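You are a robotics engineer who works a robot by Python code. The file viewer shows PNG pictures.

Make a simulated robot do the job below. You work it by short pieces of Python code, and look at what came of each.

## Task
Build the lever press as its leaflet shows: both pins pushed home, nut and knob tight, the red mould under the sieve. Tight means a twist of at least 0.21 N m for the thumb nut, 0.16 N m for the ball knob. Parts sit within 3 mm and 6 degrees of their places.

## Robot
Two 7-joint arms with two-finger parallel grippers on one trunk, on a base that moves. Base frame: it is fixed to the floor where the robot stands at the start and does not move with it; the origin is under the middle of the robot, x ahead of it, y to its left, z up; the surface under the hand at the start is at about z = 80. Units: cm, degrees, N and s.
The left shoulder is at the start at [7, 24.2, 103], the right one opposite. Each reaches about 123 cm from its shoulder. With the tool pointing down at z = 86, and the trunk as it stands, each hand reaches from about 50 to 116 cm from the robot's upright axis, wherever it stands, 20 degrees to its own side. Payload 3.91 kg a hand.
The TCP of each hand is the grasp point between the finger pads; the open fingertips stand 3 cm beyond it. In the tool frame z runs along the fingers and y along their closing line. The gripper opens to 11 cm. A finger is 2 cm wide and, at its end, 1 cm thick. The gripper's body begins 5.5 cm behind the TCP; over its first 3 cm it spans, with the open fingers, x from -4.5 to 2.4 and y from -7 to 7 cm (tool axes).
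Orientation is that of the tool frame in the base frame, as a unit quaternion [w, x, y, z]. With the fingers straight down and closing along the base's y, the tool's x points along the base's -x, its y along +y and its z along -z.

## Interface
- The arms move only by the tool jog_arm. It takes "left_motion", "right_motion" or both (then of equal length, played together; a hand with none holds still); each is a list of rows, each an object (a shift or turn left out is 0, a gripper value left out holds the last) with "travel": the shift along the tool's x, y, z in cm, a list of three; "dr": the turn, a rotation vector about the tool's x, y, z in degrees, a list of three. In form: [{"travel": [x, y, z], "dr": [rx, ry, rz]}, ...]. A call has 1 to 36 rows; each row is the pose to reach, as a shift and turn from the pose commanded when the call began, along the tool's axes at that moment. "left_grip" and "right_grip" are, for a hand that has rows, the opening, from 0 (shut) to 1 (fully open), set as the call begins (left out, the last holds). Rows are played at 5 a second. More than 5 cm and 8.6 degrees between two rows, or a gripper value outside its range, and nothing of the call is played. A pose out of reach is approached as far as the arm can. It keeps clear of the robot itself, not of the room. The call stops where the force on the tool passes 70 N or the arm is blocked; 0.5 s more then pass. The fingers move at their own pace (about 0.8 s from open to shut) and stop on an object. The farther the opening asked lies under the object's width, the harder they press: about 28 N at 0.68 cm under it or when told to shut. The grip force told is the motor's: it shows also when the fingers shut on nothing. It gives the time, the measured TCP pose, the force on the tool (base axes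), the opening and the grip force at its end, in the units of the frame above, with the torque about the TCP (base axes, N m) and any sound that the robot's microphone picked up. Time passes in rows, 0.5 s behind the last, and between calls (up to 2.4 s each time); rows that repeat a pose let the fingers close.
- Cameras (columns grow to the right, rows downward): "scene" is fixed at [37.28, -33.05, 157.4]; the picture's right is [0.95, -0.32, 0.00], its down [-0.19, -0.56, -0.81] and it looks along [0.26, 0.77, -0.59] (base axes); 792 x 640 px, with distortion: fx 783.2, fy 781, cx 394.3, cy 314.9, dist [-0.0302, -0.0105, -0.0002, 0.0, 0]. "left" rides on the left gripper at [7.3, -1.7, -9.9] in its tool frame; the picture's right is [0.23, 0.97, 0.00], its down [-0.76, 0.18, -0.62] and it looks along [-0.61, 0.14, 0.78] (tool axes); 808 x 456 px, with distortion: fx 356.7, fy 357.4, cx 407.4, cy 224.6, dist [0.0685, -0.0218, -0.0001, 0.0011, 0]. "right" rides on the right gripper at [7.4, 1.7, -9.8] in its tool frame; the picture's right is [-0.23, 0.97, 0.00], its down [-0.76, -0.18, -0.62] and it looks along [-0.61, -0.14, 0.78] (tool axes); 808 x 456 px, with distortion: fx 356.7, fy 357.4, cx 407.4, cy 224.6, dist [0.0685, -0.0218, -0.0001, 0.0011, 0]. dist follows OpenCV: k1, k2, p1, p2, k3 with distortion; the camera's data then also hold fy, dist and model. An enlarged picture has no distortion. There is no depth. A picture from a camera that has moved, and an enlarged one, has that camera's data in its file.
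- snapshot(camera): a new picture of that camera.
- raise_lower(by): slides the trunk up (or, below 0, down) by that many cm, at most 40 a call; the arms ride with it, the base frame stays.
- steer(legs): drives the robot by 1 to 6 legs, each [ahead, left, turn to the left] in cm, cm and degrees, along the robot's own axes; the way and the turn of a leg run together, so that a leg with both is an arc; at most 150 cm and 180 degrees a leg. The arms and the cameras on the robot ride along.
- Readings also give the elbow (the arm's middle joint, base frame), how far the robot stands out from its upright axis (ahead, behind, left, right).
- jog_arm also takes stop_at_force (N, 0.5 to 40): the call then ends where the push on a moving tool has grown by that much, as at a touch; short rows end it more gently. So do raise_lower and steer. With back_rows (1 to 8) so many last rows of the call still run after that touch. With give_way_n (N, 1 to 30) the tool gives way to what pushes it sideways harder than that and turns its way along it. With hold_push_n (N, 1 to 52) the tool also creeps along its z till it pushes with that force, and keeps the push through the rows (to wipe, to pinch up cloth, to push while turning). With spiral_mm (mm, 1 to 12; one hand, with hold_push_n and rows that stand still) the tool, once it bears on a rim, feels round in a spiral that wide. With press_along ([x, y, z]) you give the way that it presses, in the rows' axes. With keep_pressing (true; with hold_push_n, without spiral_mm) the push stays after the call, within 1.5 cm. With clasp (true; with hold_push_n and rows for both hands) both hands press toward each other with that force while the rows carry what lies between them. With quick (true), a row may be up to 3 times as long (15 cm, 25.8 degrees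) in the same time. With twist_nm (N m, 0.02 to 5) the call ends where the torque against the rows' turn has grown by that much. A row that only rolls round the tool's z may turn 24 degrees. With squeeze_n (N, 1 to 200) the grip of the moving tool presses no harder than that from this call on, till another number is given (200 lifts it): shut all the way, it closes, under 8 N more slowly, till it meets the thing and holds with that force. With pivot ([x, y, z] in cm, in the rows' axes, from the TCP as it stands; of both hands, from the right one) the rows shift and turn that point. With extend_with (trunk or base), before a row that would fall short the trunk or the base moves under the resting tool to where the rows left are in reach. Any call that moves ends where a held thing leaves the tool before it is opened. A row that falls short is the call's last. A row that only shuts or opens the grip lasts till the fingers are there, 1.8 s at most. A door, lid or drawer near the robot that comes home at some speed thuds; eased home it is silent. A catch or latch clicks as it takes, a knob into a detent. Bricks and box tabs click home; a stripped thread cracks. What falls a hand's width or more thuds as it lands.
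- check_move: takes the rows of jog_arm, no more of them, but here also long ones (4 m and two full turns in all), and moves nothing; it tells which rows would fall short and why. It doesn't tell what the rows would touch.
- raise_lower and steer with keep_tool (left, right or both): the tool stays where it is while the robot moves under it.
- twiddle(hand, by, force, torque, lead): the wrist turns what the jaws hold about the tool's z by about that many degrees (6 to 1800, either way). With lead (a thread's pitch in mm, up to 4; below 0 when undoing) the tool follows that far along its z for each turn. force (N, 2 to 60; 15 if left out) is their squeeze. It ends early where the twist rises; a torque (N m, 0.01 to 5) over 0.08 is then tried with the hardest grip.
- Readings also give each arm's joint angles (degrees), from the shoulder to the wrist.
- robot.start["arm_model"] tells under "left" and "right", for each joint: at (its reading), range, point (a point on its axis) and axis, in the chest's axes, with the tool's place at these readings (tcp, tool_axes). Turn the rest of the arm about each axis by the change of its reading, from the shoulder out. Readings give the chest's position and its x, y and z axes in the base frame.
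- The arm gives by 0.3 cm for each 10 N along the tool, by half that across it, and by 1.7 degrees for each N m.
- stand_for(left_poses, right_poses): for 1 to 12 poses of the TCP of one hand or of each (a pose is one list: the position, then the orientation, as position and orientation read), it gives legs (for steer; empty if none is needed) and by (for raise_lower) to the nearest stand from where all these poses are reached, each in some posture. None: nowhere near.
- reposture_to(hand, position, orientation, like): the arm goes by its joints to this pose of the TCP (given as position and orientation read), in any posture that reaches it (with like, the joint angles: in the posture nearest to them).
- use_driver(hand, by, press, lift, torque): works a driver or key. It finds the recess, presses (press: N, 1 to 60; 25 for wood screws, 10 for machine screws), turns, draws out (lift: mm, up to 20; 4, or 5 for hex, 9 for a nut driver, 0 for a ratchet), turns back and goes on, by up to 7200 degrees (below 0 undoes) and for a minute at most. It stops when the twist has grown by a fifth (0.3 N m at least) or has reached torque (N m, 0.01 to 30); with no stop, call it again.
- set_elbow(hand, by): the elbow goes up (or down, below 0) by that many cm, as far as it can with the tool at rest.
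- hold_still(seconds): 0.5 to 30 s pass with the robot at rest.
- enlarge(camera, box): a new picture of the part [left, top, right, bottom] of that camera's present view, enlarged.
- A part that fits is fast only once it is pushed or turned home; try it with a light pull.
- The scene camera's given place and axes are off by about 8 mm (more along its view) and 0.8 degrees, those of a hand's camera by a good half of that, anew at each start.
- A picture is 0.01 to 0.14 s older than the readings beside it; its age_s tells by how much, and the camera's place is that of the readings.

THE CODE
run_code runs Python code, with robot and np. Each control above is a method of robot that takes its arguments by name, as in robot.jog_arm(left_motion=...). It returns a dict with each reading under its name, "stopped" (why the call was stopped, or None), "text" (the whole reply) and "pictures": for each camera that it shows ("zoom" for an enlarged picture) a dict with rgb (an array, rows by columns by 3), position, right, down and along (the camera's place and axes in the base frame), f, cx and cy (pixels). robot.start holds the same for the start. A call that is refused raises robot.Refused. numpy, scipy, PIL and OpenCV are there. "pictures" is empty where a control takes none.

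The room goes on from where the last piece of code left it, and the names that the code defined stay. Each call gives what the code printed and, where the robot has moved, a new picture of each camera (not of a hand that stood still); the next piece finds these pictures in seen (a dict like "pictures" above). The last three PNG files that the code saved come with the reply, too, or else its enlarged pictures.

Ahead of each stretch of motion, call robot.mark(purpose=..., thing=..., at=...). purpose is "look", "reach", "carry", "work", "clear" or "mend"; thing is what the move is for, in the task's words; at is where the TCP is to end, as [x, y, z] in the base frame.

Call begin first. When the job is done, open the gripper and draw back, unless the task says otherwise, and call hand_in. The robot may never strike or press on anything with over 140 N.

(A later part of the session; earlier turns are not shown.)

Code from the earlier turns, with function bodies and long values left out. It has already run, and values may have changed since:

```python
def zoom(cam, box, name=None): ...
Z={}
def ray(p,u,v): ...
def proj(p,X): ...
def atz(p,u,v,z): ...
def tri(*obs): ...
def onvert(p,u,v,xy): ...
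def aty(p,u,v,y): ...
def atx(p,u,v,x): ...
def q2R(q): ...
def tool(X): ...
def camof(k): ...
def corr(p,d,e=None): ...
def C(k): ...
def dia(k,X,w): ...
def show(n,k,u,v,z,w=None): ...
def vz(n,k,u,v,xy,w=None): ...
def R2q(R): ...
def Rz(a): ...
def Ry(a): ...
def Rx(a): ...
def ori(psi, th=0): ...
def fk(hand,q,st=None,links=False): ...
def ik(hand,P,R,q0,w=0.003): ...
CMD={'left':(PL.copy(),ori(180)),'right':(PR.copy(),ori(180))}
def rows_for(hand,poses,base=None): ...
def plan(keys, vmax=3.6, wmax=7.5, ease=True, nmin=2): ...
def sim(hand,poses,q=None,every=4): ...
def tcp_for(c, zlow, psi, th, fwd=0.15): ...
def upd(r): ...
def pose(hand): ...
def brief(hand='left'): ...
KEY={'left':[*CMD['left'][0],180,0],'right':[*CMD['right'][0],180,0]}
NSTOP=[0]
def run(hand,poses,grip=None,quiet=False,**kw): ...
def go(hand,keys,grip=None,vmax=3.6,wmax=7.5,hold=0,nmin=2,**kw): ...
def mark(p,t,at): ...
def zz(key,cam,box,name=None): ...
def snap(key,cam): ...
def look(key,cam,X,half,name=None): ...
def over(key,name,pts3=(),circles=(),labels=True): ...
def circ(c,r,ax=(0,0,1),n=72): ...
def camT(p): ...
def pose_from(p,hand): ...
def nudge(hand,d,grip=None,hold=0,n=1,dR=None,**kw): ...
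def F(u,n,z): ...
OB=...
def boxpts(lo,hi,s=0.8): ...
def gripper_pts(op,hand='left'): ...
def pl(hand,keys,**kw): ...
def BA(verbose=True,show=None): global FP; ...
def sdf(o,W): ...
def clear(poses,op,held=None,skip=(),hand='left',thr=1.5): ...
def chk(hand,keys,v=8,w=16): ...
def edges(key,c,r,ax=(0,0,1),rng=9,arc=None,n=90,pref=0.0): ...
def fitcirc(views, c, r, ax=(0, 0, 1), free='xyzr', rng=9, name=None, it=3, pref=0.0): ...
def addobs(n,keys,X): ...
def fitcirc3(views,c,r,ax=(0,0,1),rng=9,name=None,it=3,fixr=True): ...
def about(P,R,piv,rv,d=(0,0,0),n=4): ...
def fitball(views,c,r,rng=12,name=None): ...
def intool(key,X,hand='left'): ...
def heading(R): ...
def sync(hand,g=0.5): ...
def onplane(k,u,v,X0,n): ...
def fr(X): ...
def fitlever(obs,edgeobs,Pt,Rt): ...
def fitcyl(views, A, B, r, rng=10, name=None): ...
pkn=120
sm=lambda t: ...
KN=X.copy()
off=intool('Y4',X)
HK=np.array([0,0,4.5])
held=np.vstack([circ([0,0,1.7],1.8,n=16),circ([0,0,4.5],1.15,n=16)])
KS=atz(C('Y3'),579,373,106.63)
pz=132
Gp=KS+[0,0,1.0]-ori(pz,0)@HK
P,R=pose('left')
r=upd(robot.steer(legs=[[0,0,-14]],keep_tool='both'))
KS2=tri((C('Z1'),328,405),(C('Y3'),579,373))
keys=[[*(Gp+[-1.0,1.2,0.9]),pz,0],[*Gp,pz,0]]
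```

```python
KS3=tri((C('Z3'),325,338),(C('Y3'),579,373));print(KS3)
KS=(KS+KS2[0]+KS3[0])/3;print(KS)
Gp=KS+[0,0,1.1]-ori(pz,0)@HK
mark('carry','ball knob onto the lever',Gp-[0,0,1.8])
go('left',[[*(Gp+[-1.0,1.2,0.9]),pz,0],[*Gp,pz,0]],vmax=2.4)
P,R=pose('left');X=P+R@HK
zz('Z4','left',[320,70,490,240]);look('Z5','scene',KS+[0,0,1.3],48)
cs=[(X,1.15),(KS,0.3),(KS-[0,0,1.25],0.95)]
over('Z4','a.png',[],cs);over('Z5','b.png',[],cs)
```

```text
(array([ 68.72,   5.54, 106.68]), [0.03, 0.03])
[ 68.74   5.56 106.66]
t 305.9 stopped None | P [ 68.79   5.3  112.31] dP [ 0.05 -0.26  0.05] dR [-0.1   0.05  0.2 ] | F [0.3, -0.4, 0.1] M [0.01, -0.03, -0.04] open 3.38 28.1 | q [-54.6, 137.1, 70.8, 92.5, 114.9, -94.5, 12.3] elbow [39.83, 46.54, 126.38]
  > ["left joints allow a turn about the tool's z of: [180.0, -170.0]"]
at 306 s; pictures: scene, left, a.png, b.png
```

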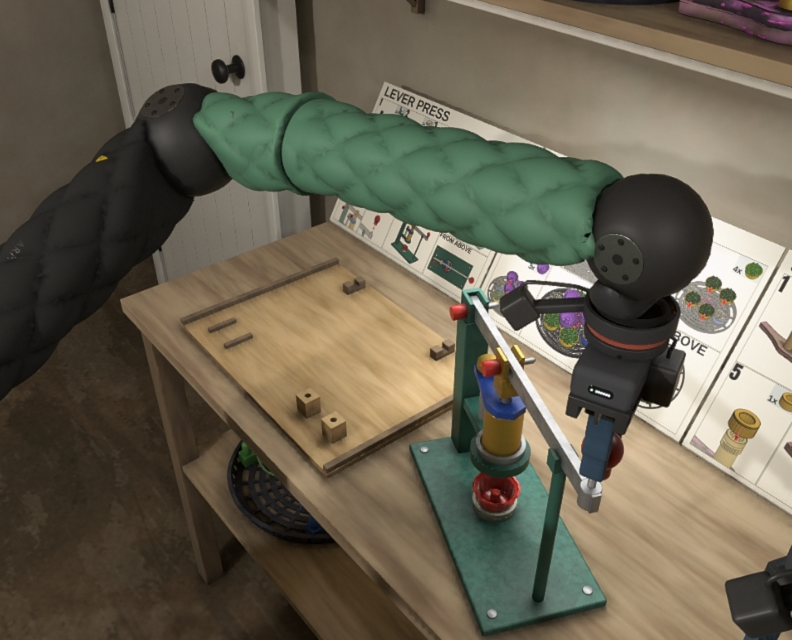

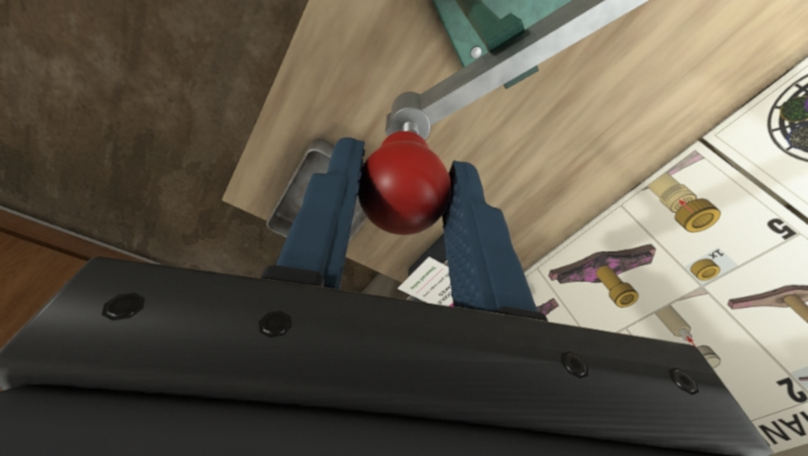

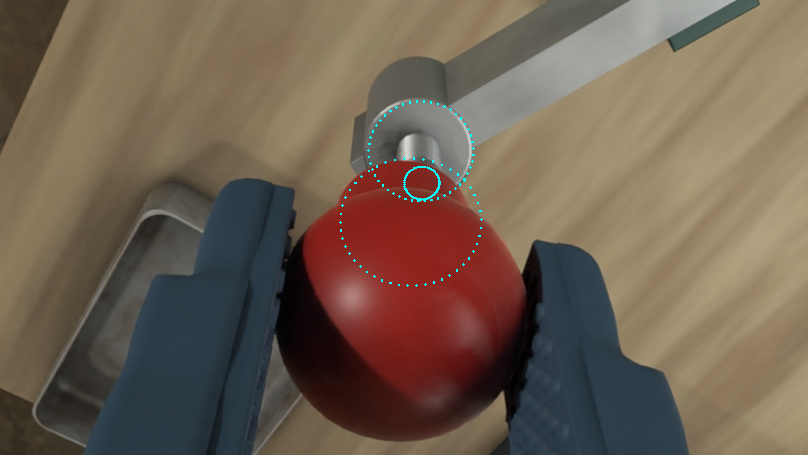

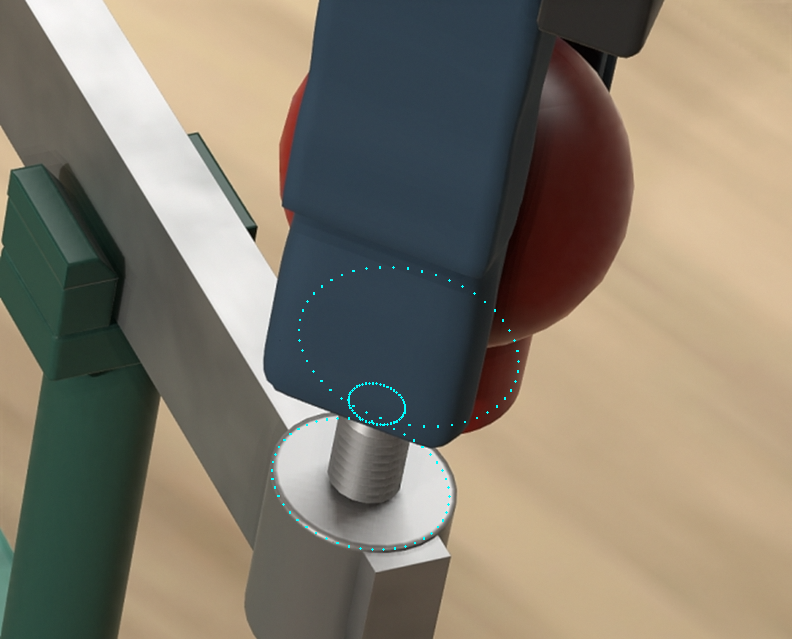

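```python
Xn,rn=fitcirc({'Z4':[(25,165)],'Z5':[(-55,0)]},X+[-0.05,-0.05,0],1.15,free='xyz',rng=12,name='a.png')
Xb,rb=fitcirc({'Z4':[(-20,170)],'Z5':[(-10,50),(110,175)],'Y3':[(-10,50),(110,175)]},KS-[0,0,1.3],0.99,free='xyzr',rng=7,name='b.png',pref=0.3)
Xk,rk=fitball({'Z4':[(200,340),(25,55),(130,155)],'Z5':[(-70,50),(150,190)]},X+[-0.05,-0.05,2.8],1.78,rng=12)
print('neck-boss',Xn-Xb,'ball-neck',Xk-Xn,'ball in tool',intool('Z4',Xk))
```

```text
circle [68.74, 5.156, 107.808, 1.15] mad 0.008 49
circle [68.705, 5.476, 105.452, 1.023] mad 0.015 103
ball [ 68.81   5.16 110.5    1.79] mad 0.008 69
neck-boss [ 0.04 -0.32  2.36] ball-neck [0.07 0.   2.69] ball in tool [-0.09  0.06  1.68]
at 306 s; pictures: a.png, b.png
```

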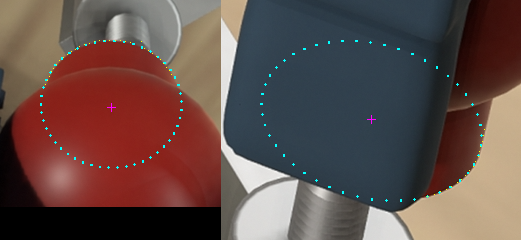

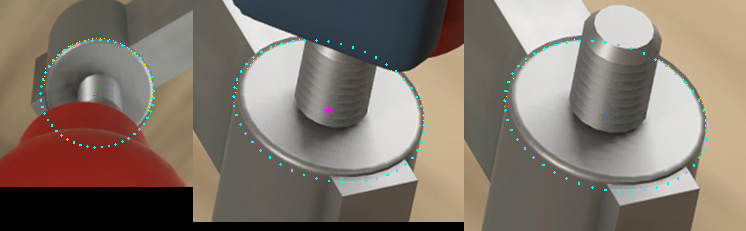

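```python
P,R=CMD['left']
e=np.array([-0.04,0.34,0])
ps_=[(P+e*a+[0,0,z],R) for a,z in ((0.6,-0.15),(1,-0.45),(1,-0.75),(1,-1.0),(1,-1.2),(1,-1.4),(1,-1.6),(1,-1.8),(1,-2.0),(1,-2.2),(1,-2.4))]
run('left',ps_,stop_at_force=4)
zz('Z6','left',[320,70,490,240],'a.png');look('Z7','scene',KS+[0,0,1.3],48,'b.png')
```

```text
t 308.3 stopped stopped in row 9 (left hand): the force on the tool changed by as much as was asked; the commanded pose now lies on the row's line, as far along as the tool got | P [ 68.72   5.56 110.54] dP [ 0.02 -0.34  0.68] dR [-0.16  0.2   0.2 ] | F [-0.8, -1.1, 0.9] M [-0.01, 0.07, 0.03] open 3.38 27.9 | q [-52.7, 137.1, 66.3, 93.6, 116.2, -91.3, 11.5] elbow [39.1, 47.11, 127.46]
  > ["left joints allow a turn about the tool's z of: [180.0, -170.0]", "stopped in row 9 (left hand): the force on the tool changed by as much as was asked; the commanded pose now lies on the row's line, as far along as the tool got"]
at 308 s; pictures: scene, left, a.png, b.png
```

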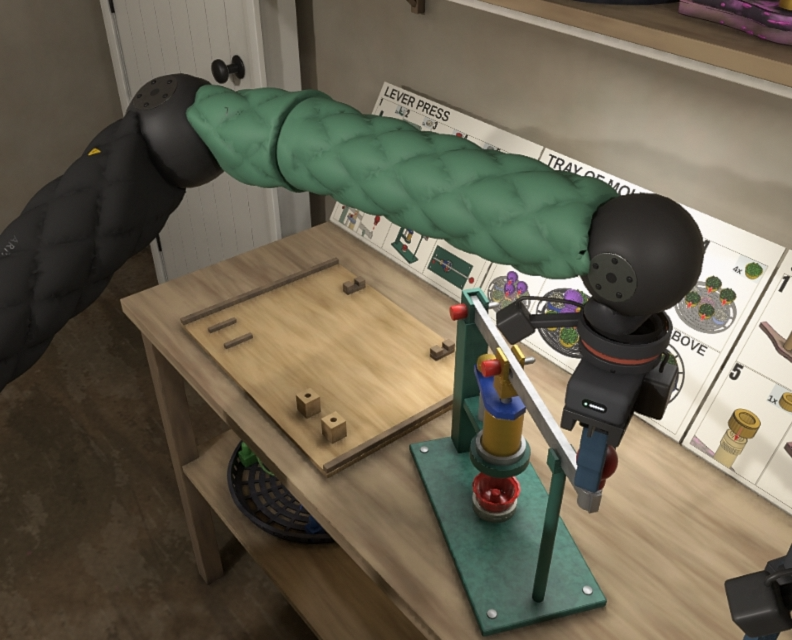

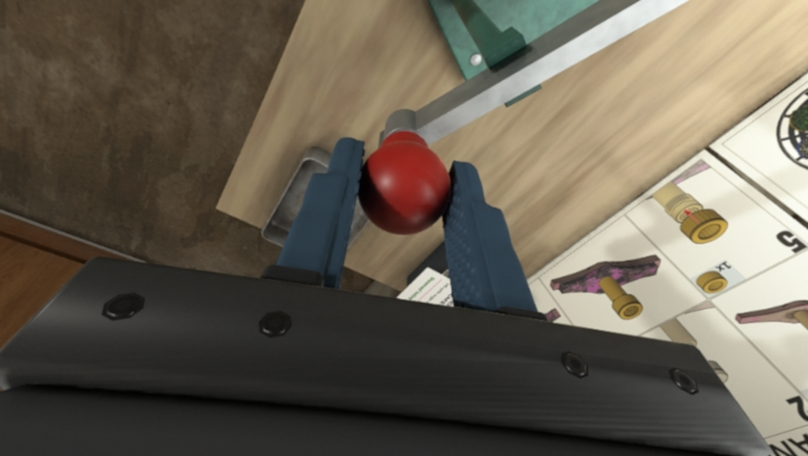

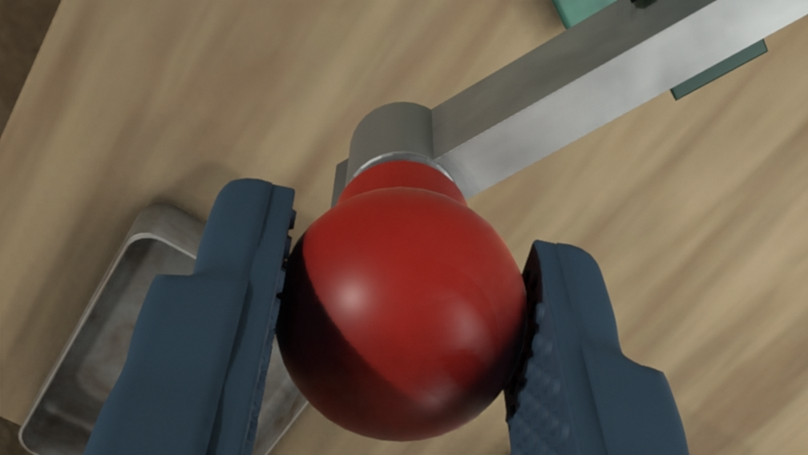

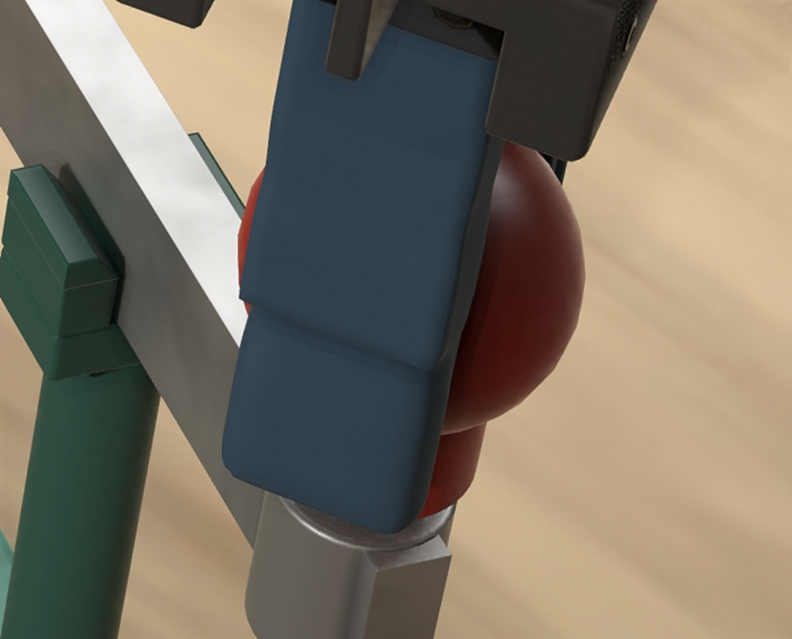

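```python
mark('work','ball knob',[68.73,5.55,109.9])
r=upd(robot.twiddle(hand='left',by=1800,force=15,torque=0.22,lead=1.25));NSTOP[0]+=1;print(r['stopped']);print('\n'.join(l for l in r['text'].split('\n') if not l.startswith('right')))
zz('Z8','left',[320,70,490,240],'a.png');look('Z9','scene',KS+[0,0,1.3],48,'b.png')
```

```text
None
time_s: 368.2
left_position: [68.74, 5.58, 110.17]
left_orientation: [-0.002, 0.97, -0.245, -0.003]
left_ft_force: [0.2, -0.9, 0.4]
left_mean force: [0.16, 0.15, -0.06]
left_moment: [0.02, -0.01, 0.0]
left_opening: 5.24
left_finger_force: 0.0
left_joint angles: [-50.5, 138.0, 62.8, 93.8, 117.8, -89.6, -149.9]
left_elbow: [38.56, 46.71, 128.58]
trunk travel left (down, up): [-47.7, 46.3]
robot x, y, heading: [-14.97, 0.02, -13.6]
stands out: [93.4, 27.0, 68.0, 46.2]
chest position: [-13.81, 0.02, 102.95]
chest axes: [[0.9707, -0.2399, -0.0109], [0.2399, 0.9708, -0.0019], [0.011, -0.0007, 0.9999]]
fingers rolled: 1060.0
strokes: 7
at 368 s; pictures: scene, left, a.png, b.png
```

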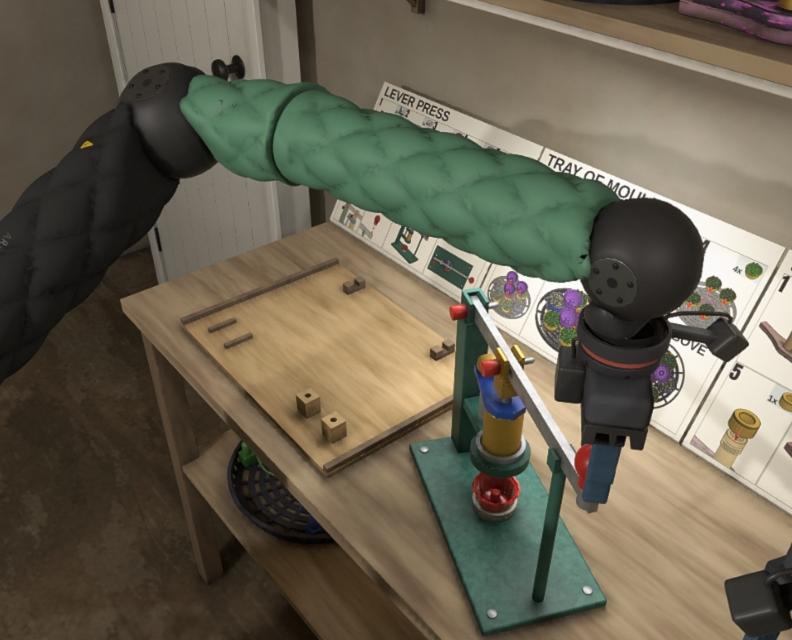

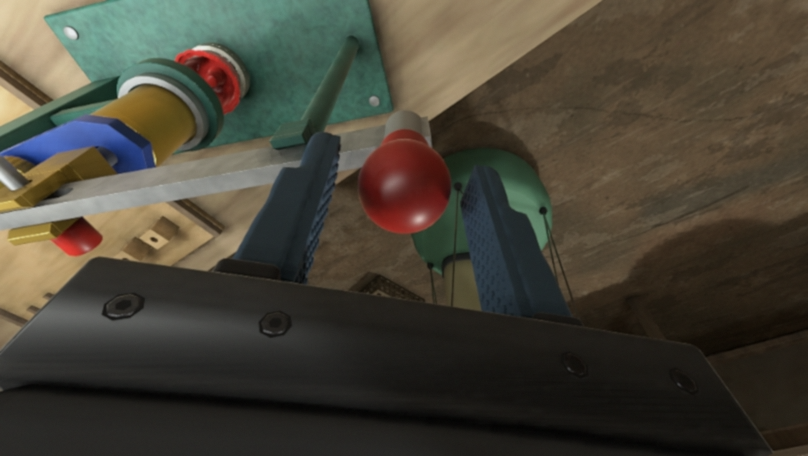

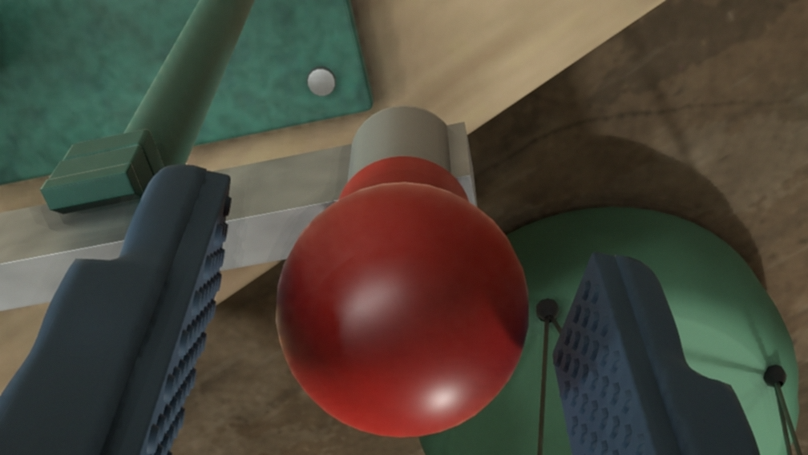

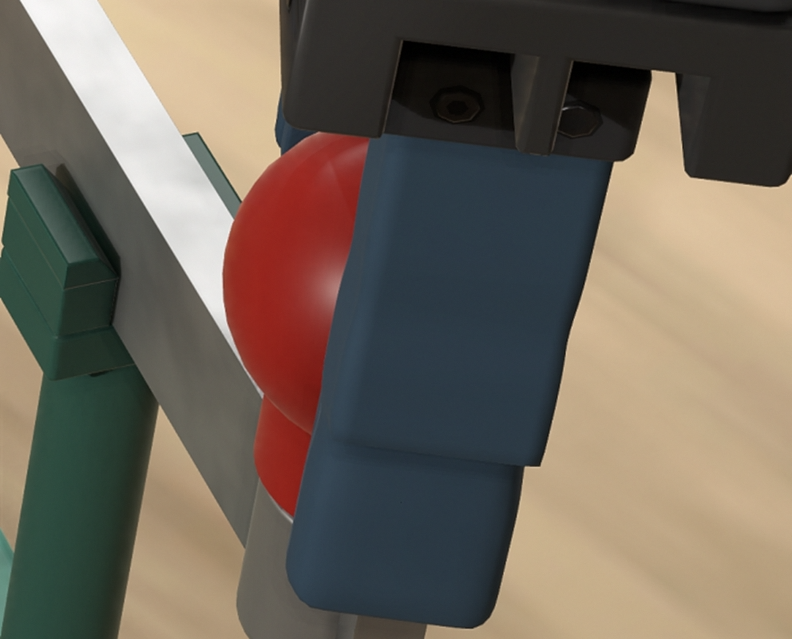

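```python
r=upd(robot.twiddle(hand='left',by=1080,force=15,torque=0.22,lead=1.25));NSTOP[0]+=1;print(r['stopped']);print('\n'.join(l for l in r['text'].split('\n') if not l.startswith('right')))
zz('Z10','left',[320,70,490,240],'a.png');look('Z11','scene',KS+[0,0,1.3],48,'b.png')
```

```text
the twist at the wrist rose to the torque asked for
time_s: 410.6
left_position: [68.63, 5.64, 109.96]
left_orientation: [-0.006, 0.39, 0.921, 0.002]
left_ft_force: [0.5, 0.0, 0.9]
left_mean force: [-0.01, -0.03, -0.1]
left_moment: [0.0, 0.04, 0.01]
left_opening: 5.32
left_finger_force: 0.0
left_joint angles: [-38.5, 145.3, 42.9, 93.8, 129.8, -79.0, 5.5]
left_elbow: [34.56, 42.44, 137.29]
trunk travel left (down, up): [-47.6, 46.4]
robot x, y, heading: [-14.97, 0.02, -13.6]
stands out: [93.4, 27.0, 63.2, 46.2]
chest position: [-13.83, -0.0, 102.95]
chest axes: [[0.9707, -0.2399, -0.0107], [0.2399, 0.9708, -0.0016], [0.0107, -0.001, 0.9999]]
fingers rolled: 363.0
strokes: 5
stopped: the twist at the wrist rose to the torque asked for
at 411 s; pictures: scene, left, a.png, b.png
```

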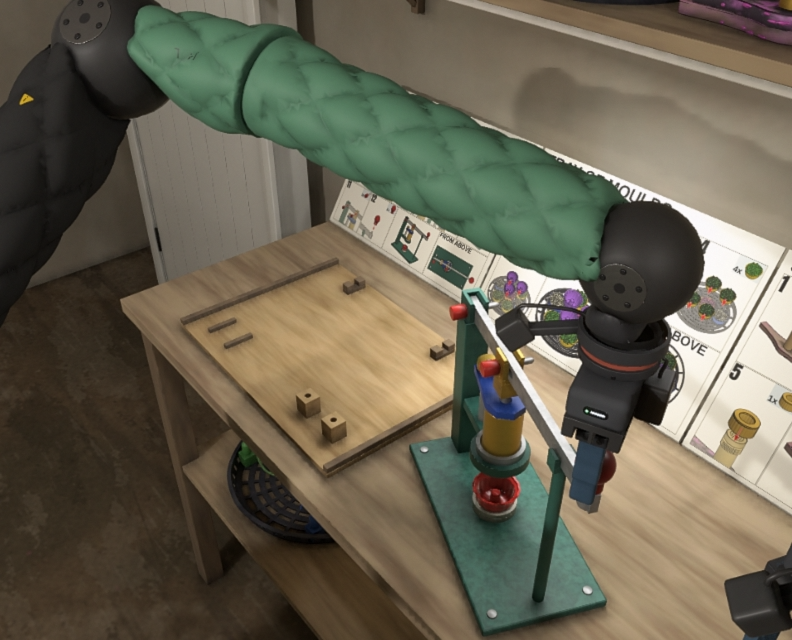

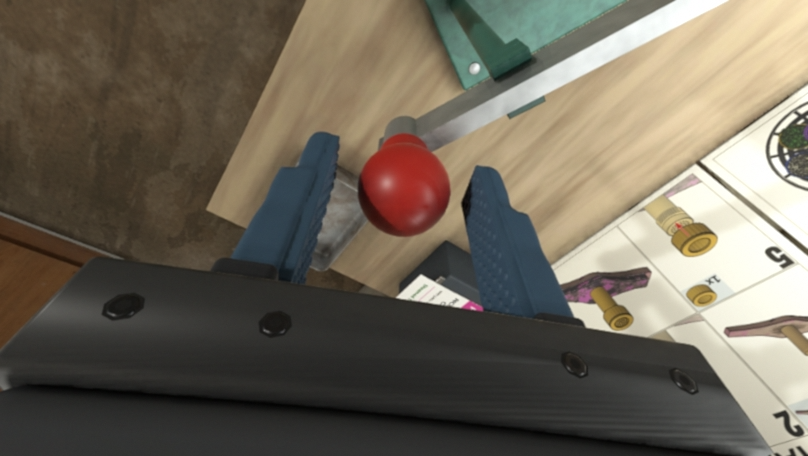

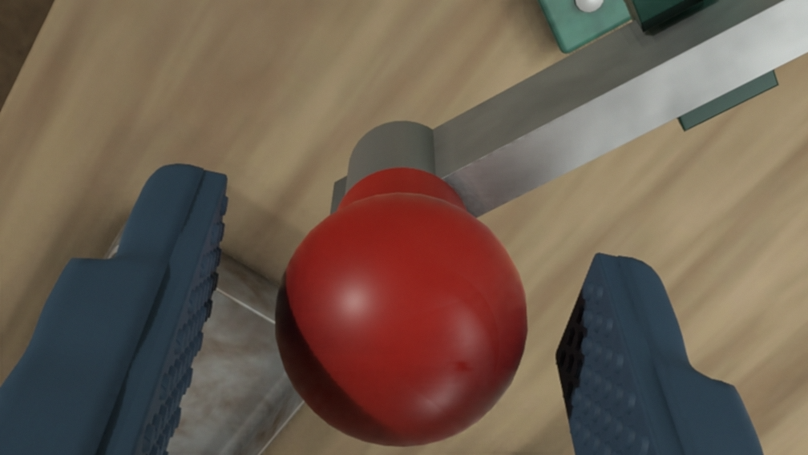

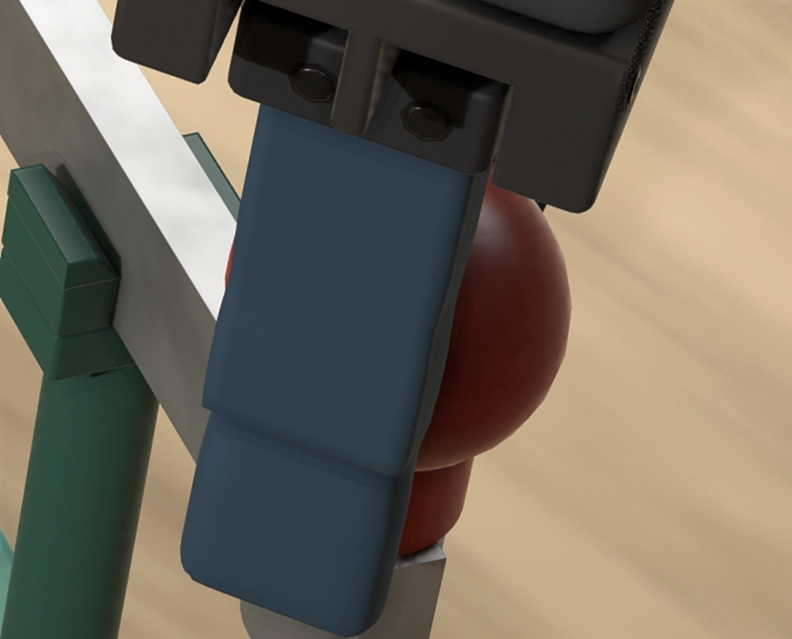

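```python
sync('left'); P,R=CMD['left']; KEY['left']=[*P,heading(R),0]
print(P,heading(R))
h=heading(R)
keys=[[P[0],P[1],P[2]+6,h,0],[P[0]-4,P[1]+5,P[2]+11,h,0],[58,22,123,h,0]]
print(chk('left',keys))
```

```text
[ 68.62   5.6  109.92] 134.0989143488879
5 every row is in reach
None
at 411 s; pictures: scene
```

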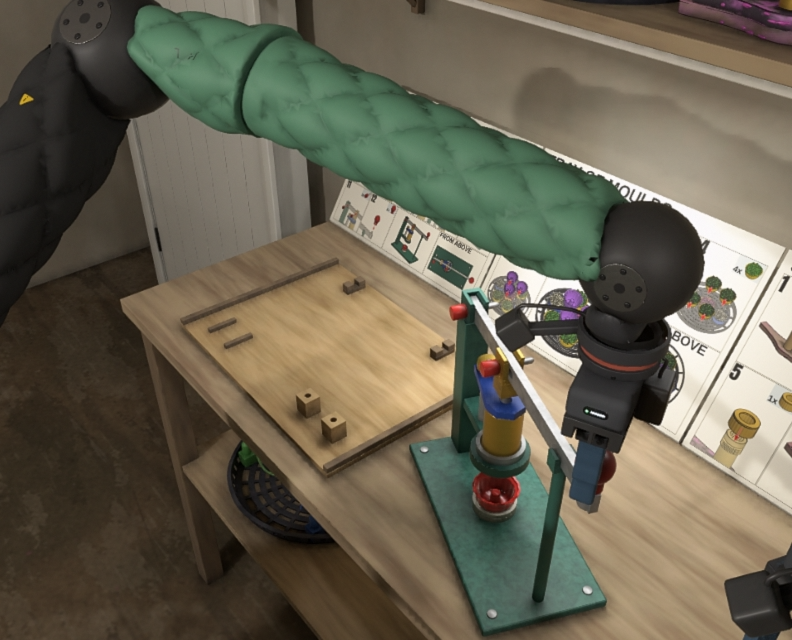

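```python
mark('clear','ball knob',keys[-1])
r=go('left',keys,grip=1.0)
print(r['text'])
```

```text
t 413.5 stopped None | P [ 57.89  21.97 123.01] dP [-0.11 -0.03  0.01] dR [ 0.11 -0.04  0.11] | F [0.3, -0.1, 0.0] M [-0.01, 0.01, 0.01] open 11.01 0.0 | q [-23.4, 127.1, 46.5, 102.4, 126.4, -97.4, 5.0] elbow [23.04, 58.26, 134.11]
  > ["left joints allow a turn about the tool's z of: [180.0, -180.0]"]
time_s: 413.5
left_position: [57.89, 21.97, 123.01]
left_orientation: [0.0, 0.389, 0.921, 0.001]
left_ft_force: [0.3, -0.1, 0.0]
left_moment: [-0.01, 0.01, 0.01]
left_opening: 11.01
left_finger_force: 0.0
left_joint angles: [-23.4, 127.1, 46.5, 102.4, 126.4, -97.4, 5.0]
left_elbow: [23.04, 58.26, 134.11]
right_position: [69.95, -19.87, 112.2]
right_orientation: [-0.002, 0.0, 1.0, -0.001]
right_ft_force: [0.0, -0.1, -0.2]
right_moment: [0.02, -0.01, 0.0]
right_opening: 11.02
right_finger_force: 0.0
right_joint angles: [108.0, 18.5, -86.5, 73.5, -76.4, 103.3, -136.8]
right_elbow: [30.9, -50.41, 119.54]
left joints allow a turn about the tool's z of: [180.0, -180.0]
trunk travel left (down, up): [-47.6, 46.4]
robot x, y, heading: [-14.97, 0.02, -13.6]
stands out: [93.4, 27.0, 76.0, 46.1]
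chest position: [-13.92, 0.1, 102.99]
chest axes: [[0.9708, -0.2398, -0.0095], [0.2398, 0.9708, -0.0028], [0.0098, 0.0004, 1.0]]
at 414 s; pictures: scene, left
```

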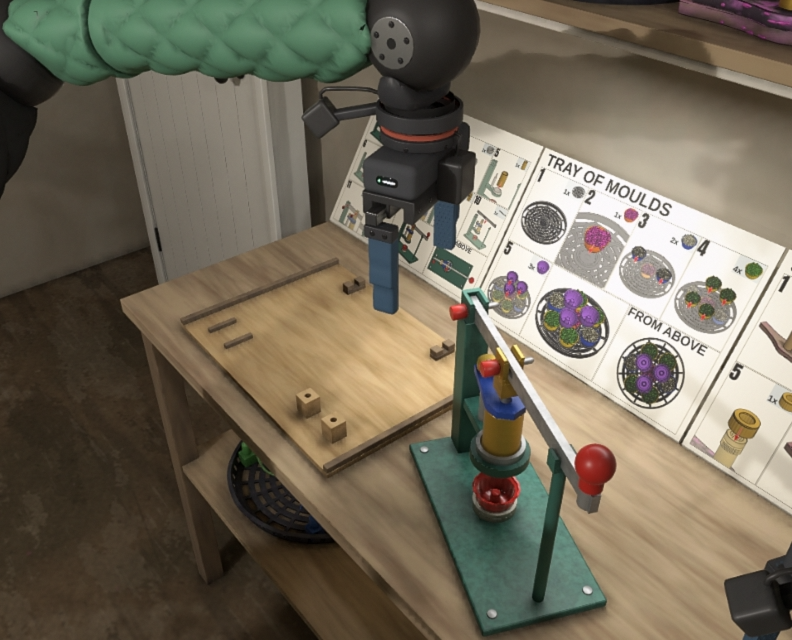

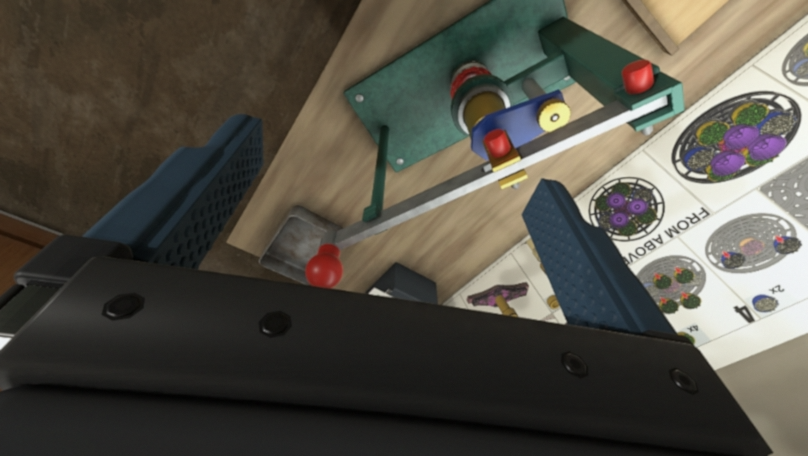

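```python
look('k1','scene',F(5.5,0,104),58,'a.png')
look('k2','scene',F(-19.4,0,107),48,'b.png')
look('k3','scene',F(0,0,88),70,'c.png')
```

```text
at 414 s; pictures: a.png, b.png, c.png
```

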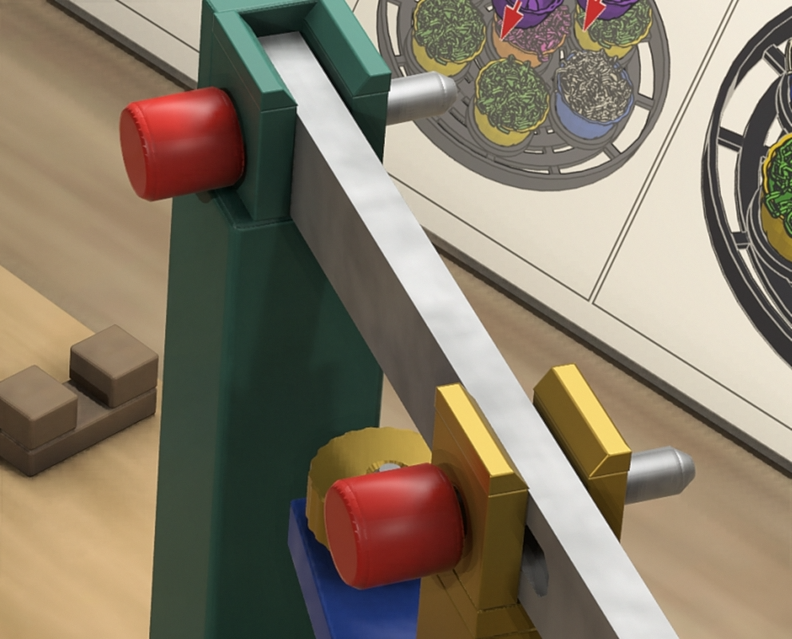

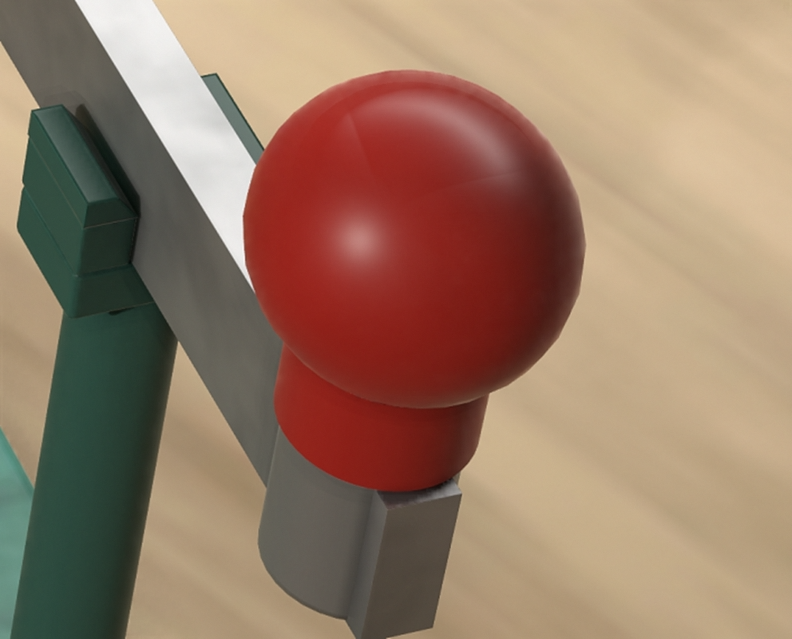

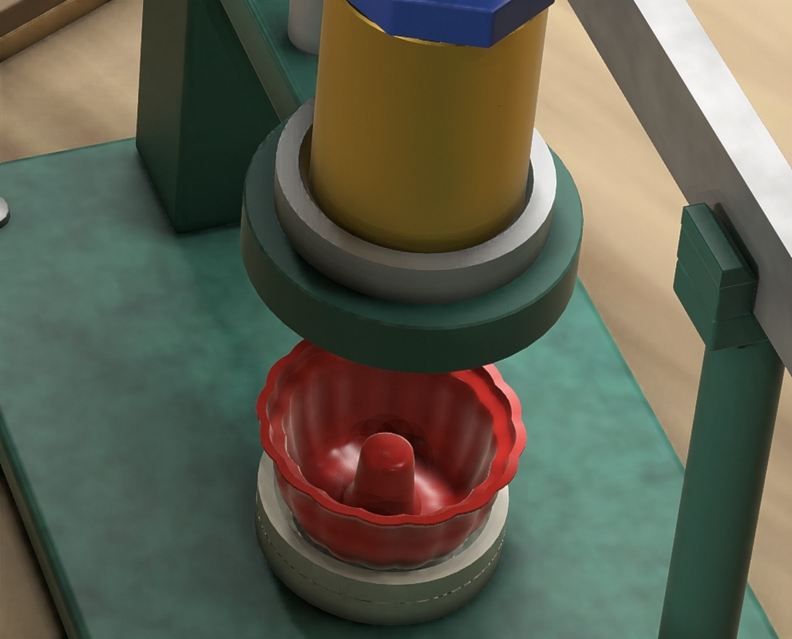

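```python
zz('k4','left',[440,40,700,200],'d.png')
zz('k5','left',[270,200,410,300],'e.png')
zz('k6','scene',[325,110,545,300],'f.png')
```

```text
at 414 s; pictures: d.png, e.png, f.png
```

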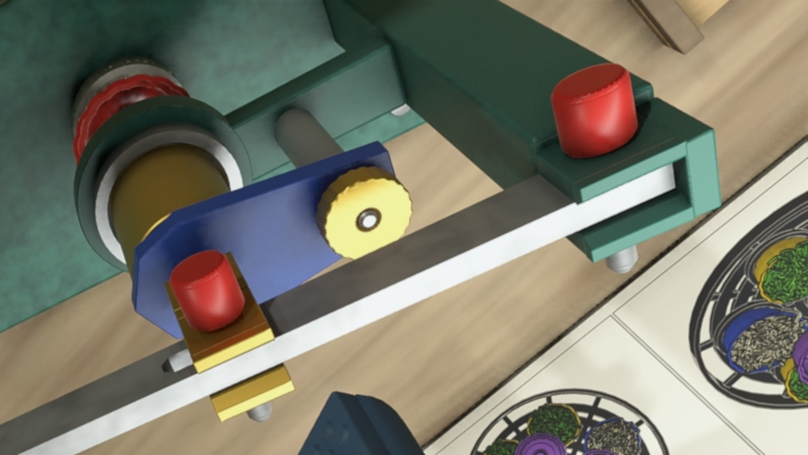

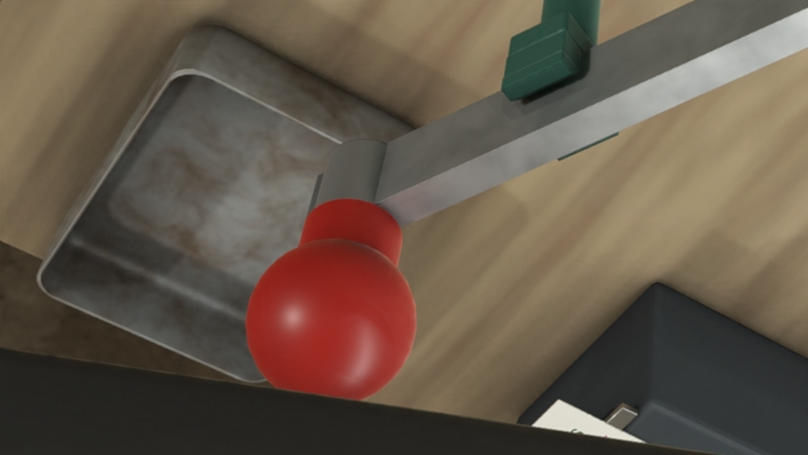

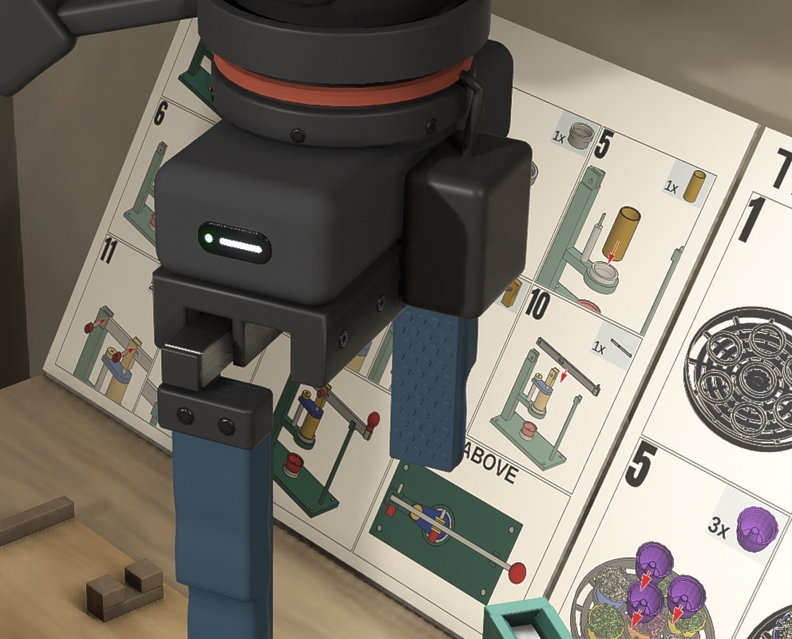

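```python
ks=list(Z.keys()); print(ks[-45:])
zz('k7','scene',[440,285,510,335],'a.png')
zz('k8','scene',[470,340,545,395],'b.png')
zz('k9','left',[600,50,690,145],'c.png')
```

```text
['V0', 'V3', 'V4', 'V5', 'V6', 'V7', 'V8', 'V9', 'V10', 'V11', 'V12', 'W1', 'W2', 'W3', 'W4', 'X1', 'X2', 'X0', 'X4', 'X5', 'Y1', 'Y2', 'Y3', 'Y4', 'Y5', 'Y6', 'Z1', 'Z2', 'Z0', 'rr', 'Z3', 'Z4', 'Z5', 'Z6', 'Z7', 'Z8', 'Z9', 'Z10', 'Z11', 'k1', 'k2', 'k3', 'k4', 'k5', 'k6']
at 414 s; pictures: a.png, b.png, c.png
```

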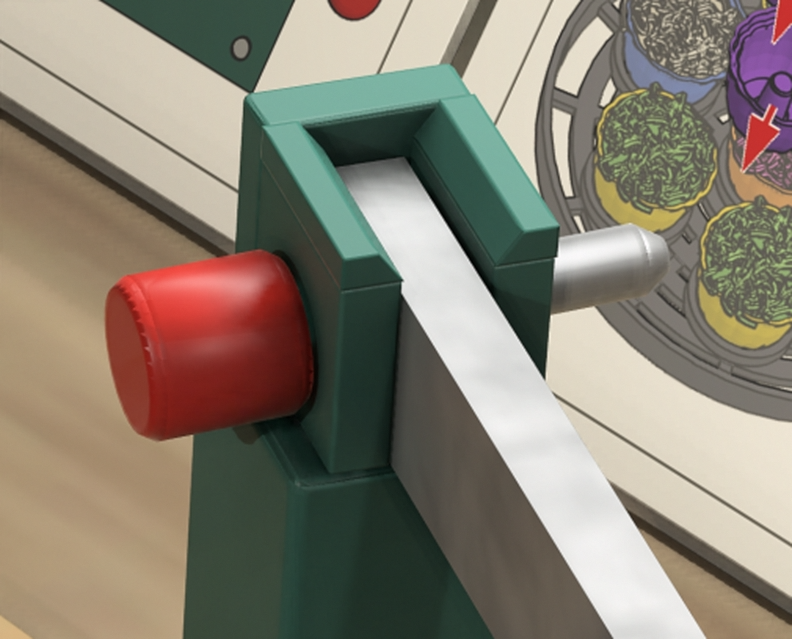

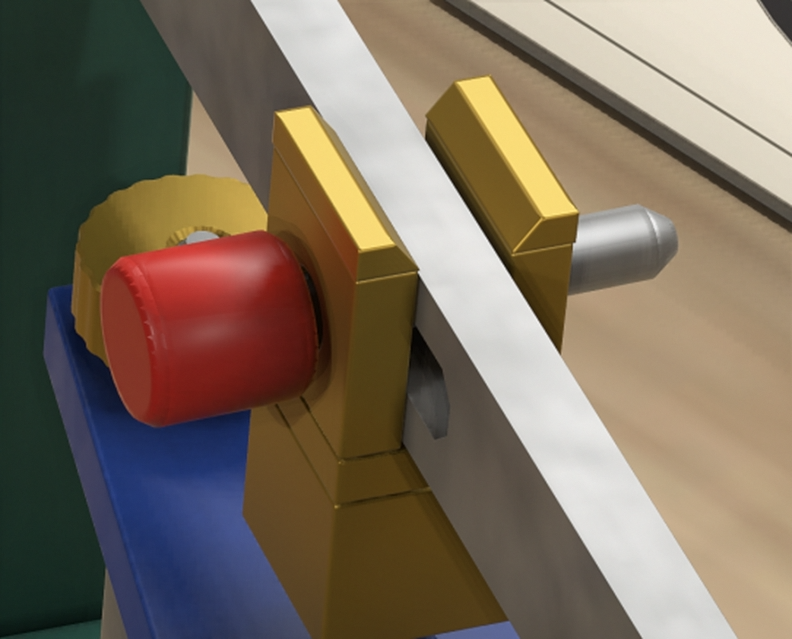

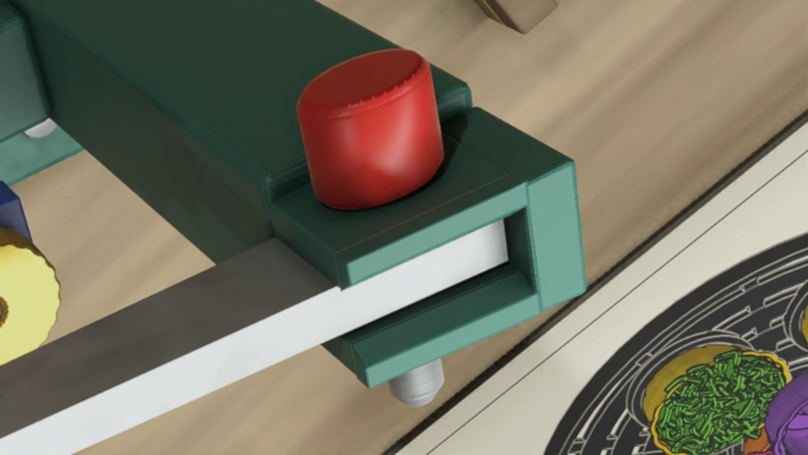

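```python
import cv2
from PIL import Image
def KR(p):
    K=np.array([[p['f'],0,p['cx']],[0,p.get('fy',p['f']) or p['f'],p['cy']],[0,0,1.]])
    R=np.array([p['right'],p['down'],p['along']],float)
    return K,R
ref=Z['k8'];K0,R0=KR(ref)
cand=[]
for k in ks[-45:]:
    p=Z[k]
    try:
        if np.linalg.norm(np.array(p['position'])-np.array(ref['position']))<0.5:
            K,R=KR(p);H=K0@R0@R.T@np.linalg.inv(K)
            w=cv2.warpPerspective(np.ascontiguousarray(p['rgb']),H,(792,640))
            cov=(w.sum(2)>0).mean()
            print(k,round(p['f']),round(cov,2))
            if cov>0.6: cand.append((k,w))
    except Exception as e: print(k,e)
print([c[0] for c in cand])
sel=cand[-6:]
ims=[cv2.resize(w[150:480,60:720],(660,330)) for k,w in sel]
for im,(k,w) in zip(ims,sel): cv2.putText(im,k,(5,25),0,0.9,(255,255,255),2)
while len(ims)%2: ims.append(np.zeros_like(ims[0]))
Image.fromarray(np.vstack([np.hstack(ims[i:i+2]) for i in range(0,len(ims),2)])).save('a.png')
```

```text
V5 7749 0.04
V7 7749 0.04
V9 7749 0.04
V10 12023 0.0
V12 2784 0.7
W2 5626 0.74
W3 6770 0.0
X2 7322 0.72
X5 8576 0.9
Y2 5301 0.79
Y3 6770 0.0
Y5 8832 0.0
Y6 8832 0.0
Z2 6335 0.0
Z5 6393 0.0
Z7 6393 0.0
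Z9 6393 0.0
Z11 6393 0.0
k1 5301 0.79
k2 6321 0.0
k3 4385 0.0
k6 2617 0.0
['V12', 'W2', 'X2', 'X5', 'Y2', 'k1']
at 414 s; pictures: a.png
```

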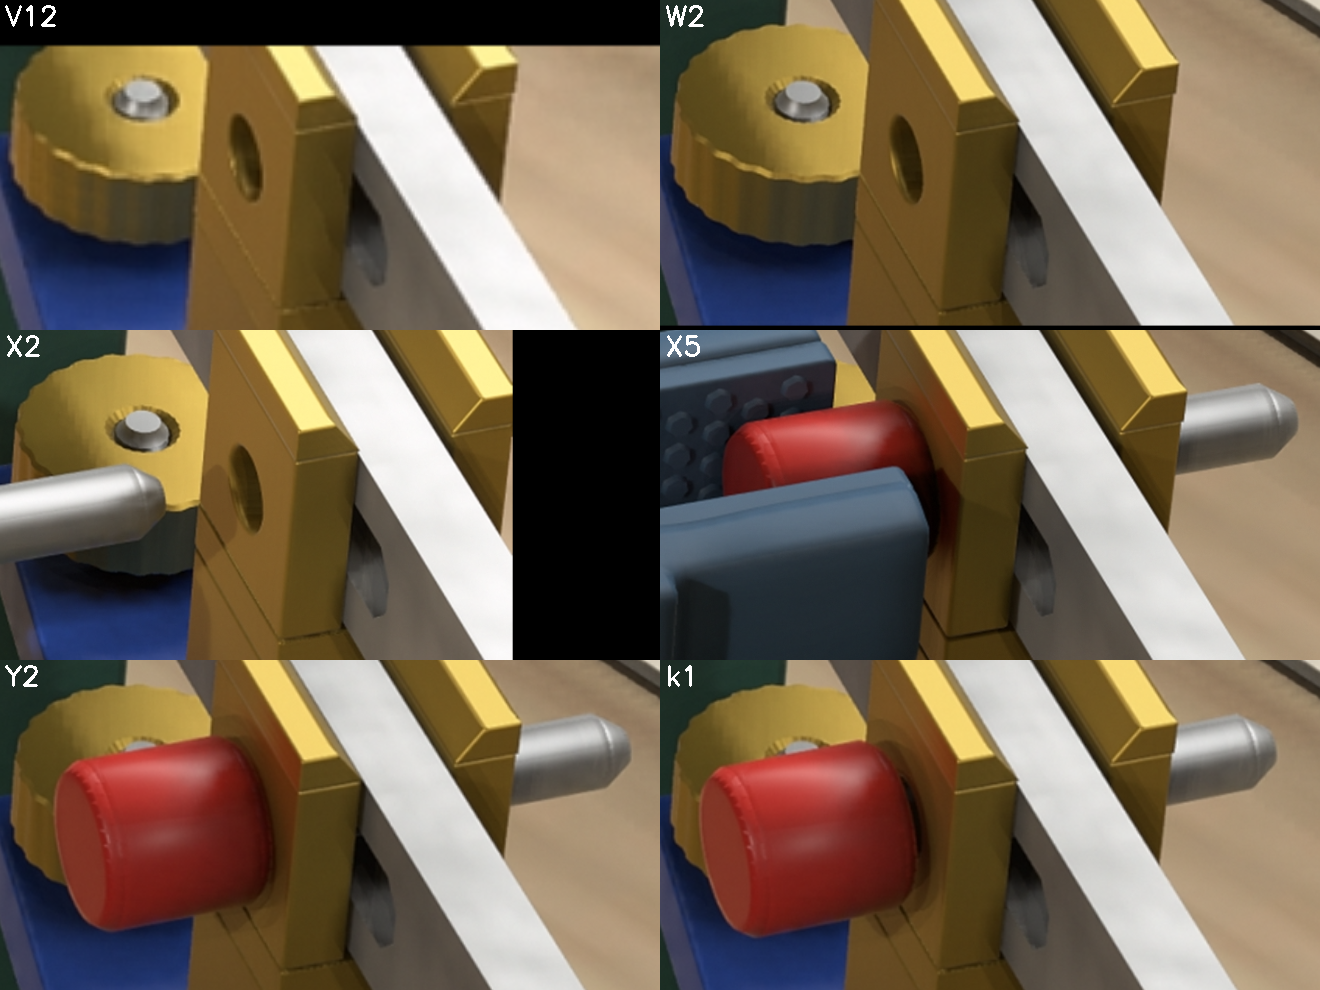

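```python
def warp(k,refk):
    K0,R0=KR(Z[refk]);K,R=KR(Z[k]);H=K0@R0@R.T@np.linalg.inv(K)
    return cv2.warpPerspective(np.ascontiguousarray(Z[k]['rgb']),H,(792,640),flags=cv2.INTER_CUBIC)
def shift(a,b,box,m=25):
    l,t,r,bt=box;T=a[t:bt,l:r];S=b[max(0,t-m):bt+m,max(0,l-m):r+m]
    res=cv2.matchTemplate(S,T,cv2.TM_CCOEFF_NORMED);_,mx,_,loc=cv2.minMaxLoc(res)
    return (loc[0]+max(0,l-m)-l,loc[1]+max(0,t-m)-t,round(mx,3))
a=warp('Y2','k8');b=warp('k1','k8')
print('pin2 head',shift(a,b,[110,260,220,400]),'tip',shift(a,b,[630,200,700,280]),'clevis',shift(a,b,[345,235,425,300]),shift(a,b,[505,200,575,260]))
print('px/cm',Z['k8']['f']/np.linalg.norm(F(0,0,104)-np.array(Z['k8']['position'])))
a1=warp('Y2','k7');b1=warp('k1','k7')
print('pin1 head',shift(a1,b1,[100,270,220,440]),'tip',shift(a1,b1,[600,225,670,300]),'column',shift(a1,b1,[330,235,410,300]),shift(a1,b1,[480,215,550,275]))
print('px/cm',Z['k7']['f']/np.linalg.norm(F(10,0,104)-np.array(Z['k7']['position'])))
Image.fromarray(np.vstack([np.hstack([a1[150:480,60:720],b1[150:480,60:720]]),np.hstack([a[150:480,60:720],b[150:480,60:720]])])).save('a.png')
```

```text
pin2 head (-15, 4, 0.963) tip (-15, 1, 0.996) clevis (-5, 0, 0.979) (-4, -1, 0.985)
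px/cm 96.66986171267091
pin1 head (-1, 0, 0.999) tip (-1, 0, 0.998) column (-2, -1, 0.941) (-7, 1, 0.888)
px/cm 95.62644715659285
at 414 s; pictures: a.png
```

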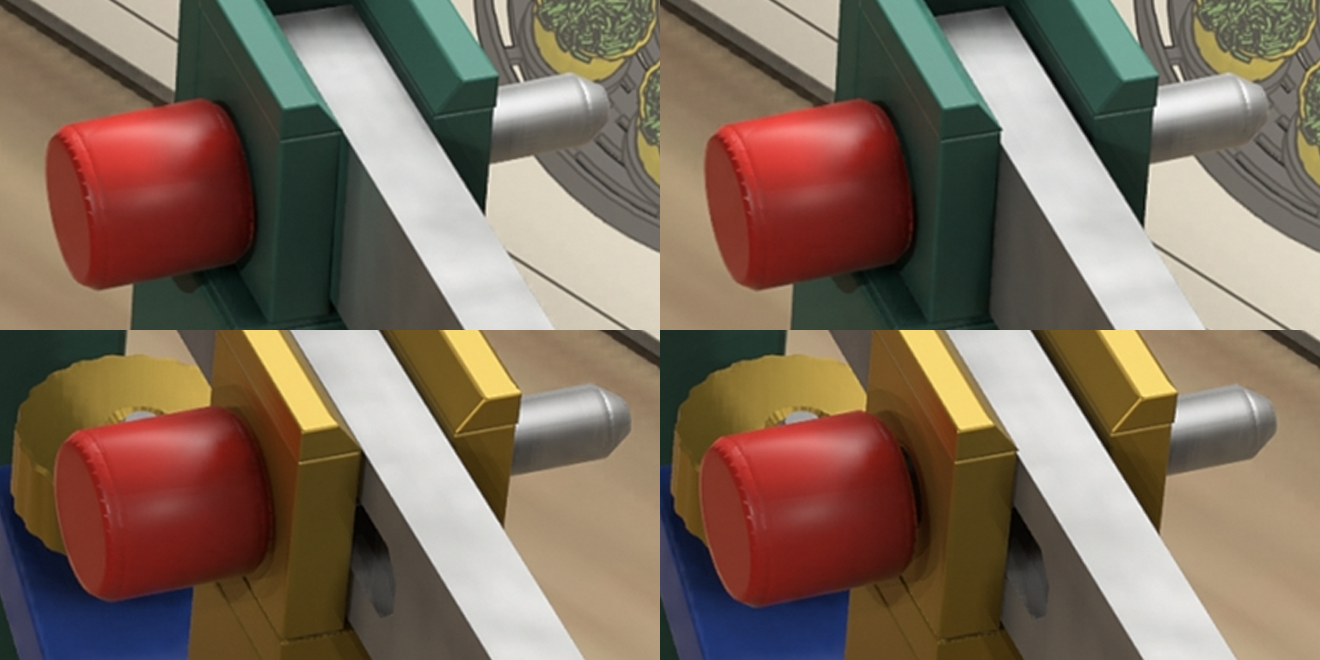

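```python
zz('k10','left',[470,120,540,200],'a.png')
```

```text
at 414 s; pictures: a.png
```

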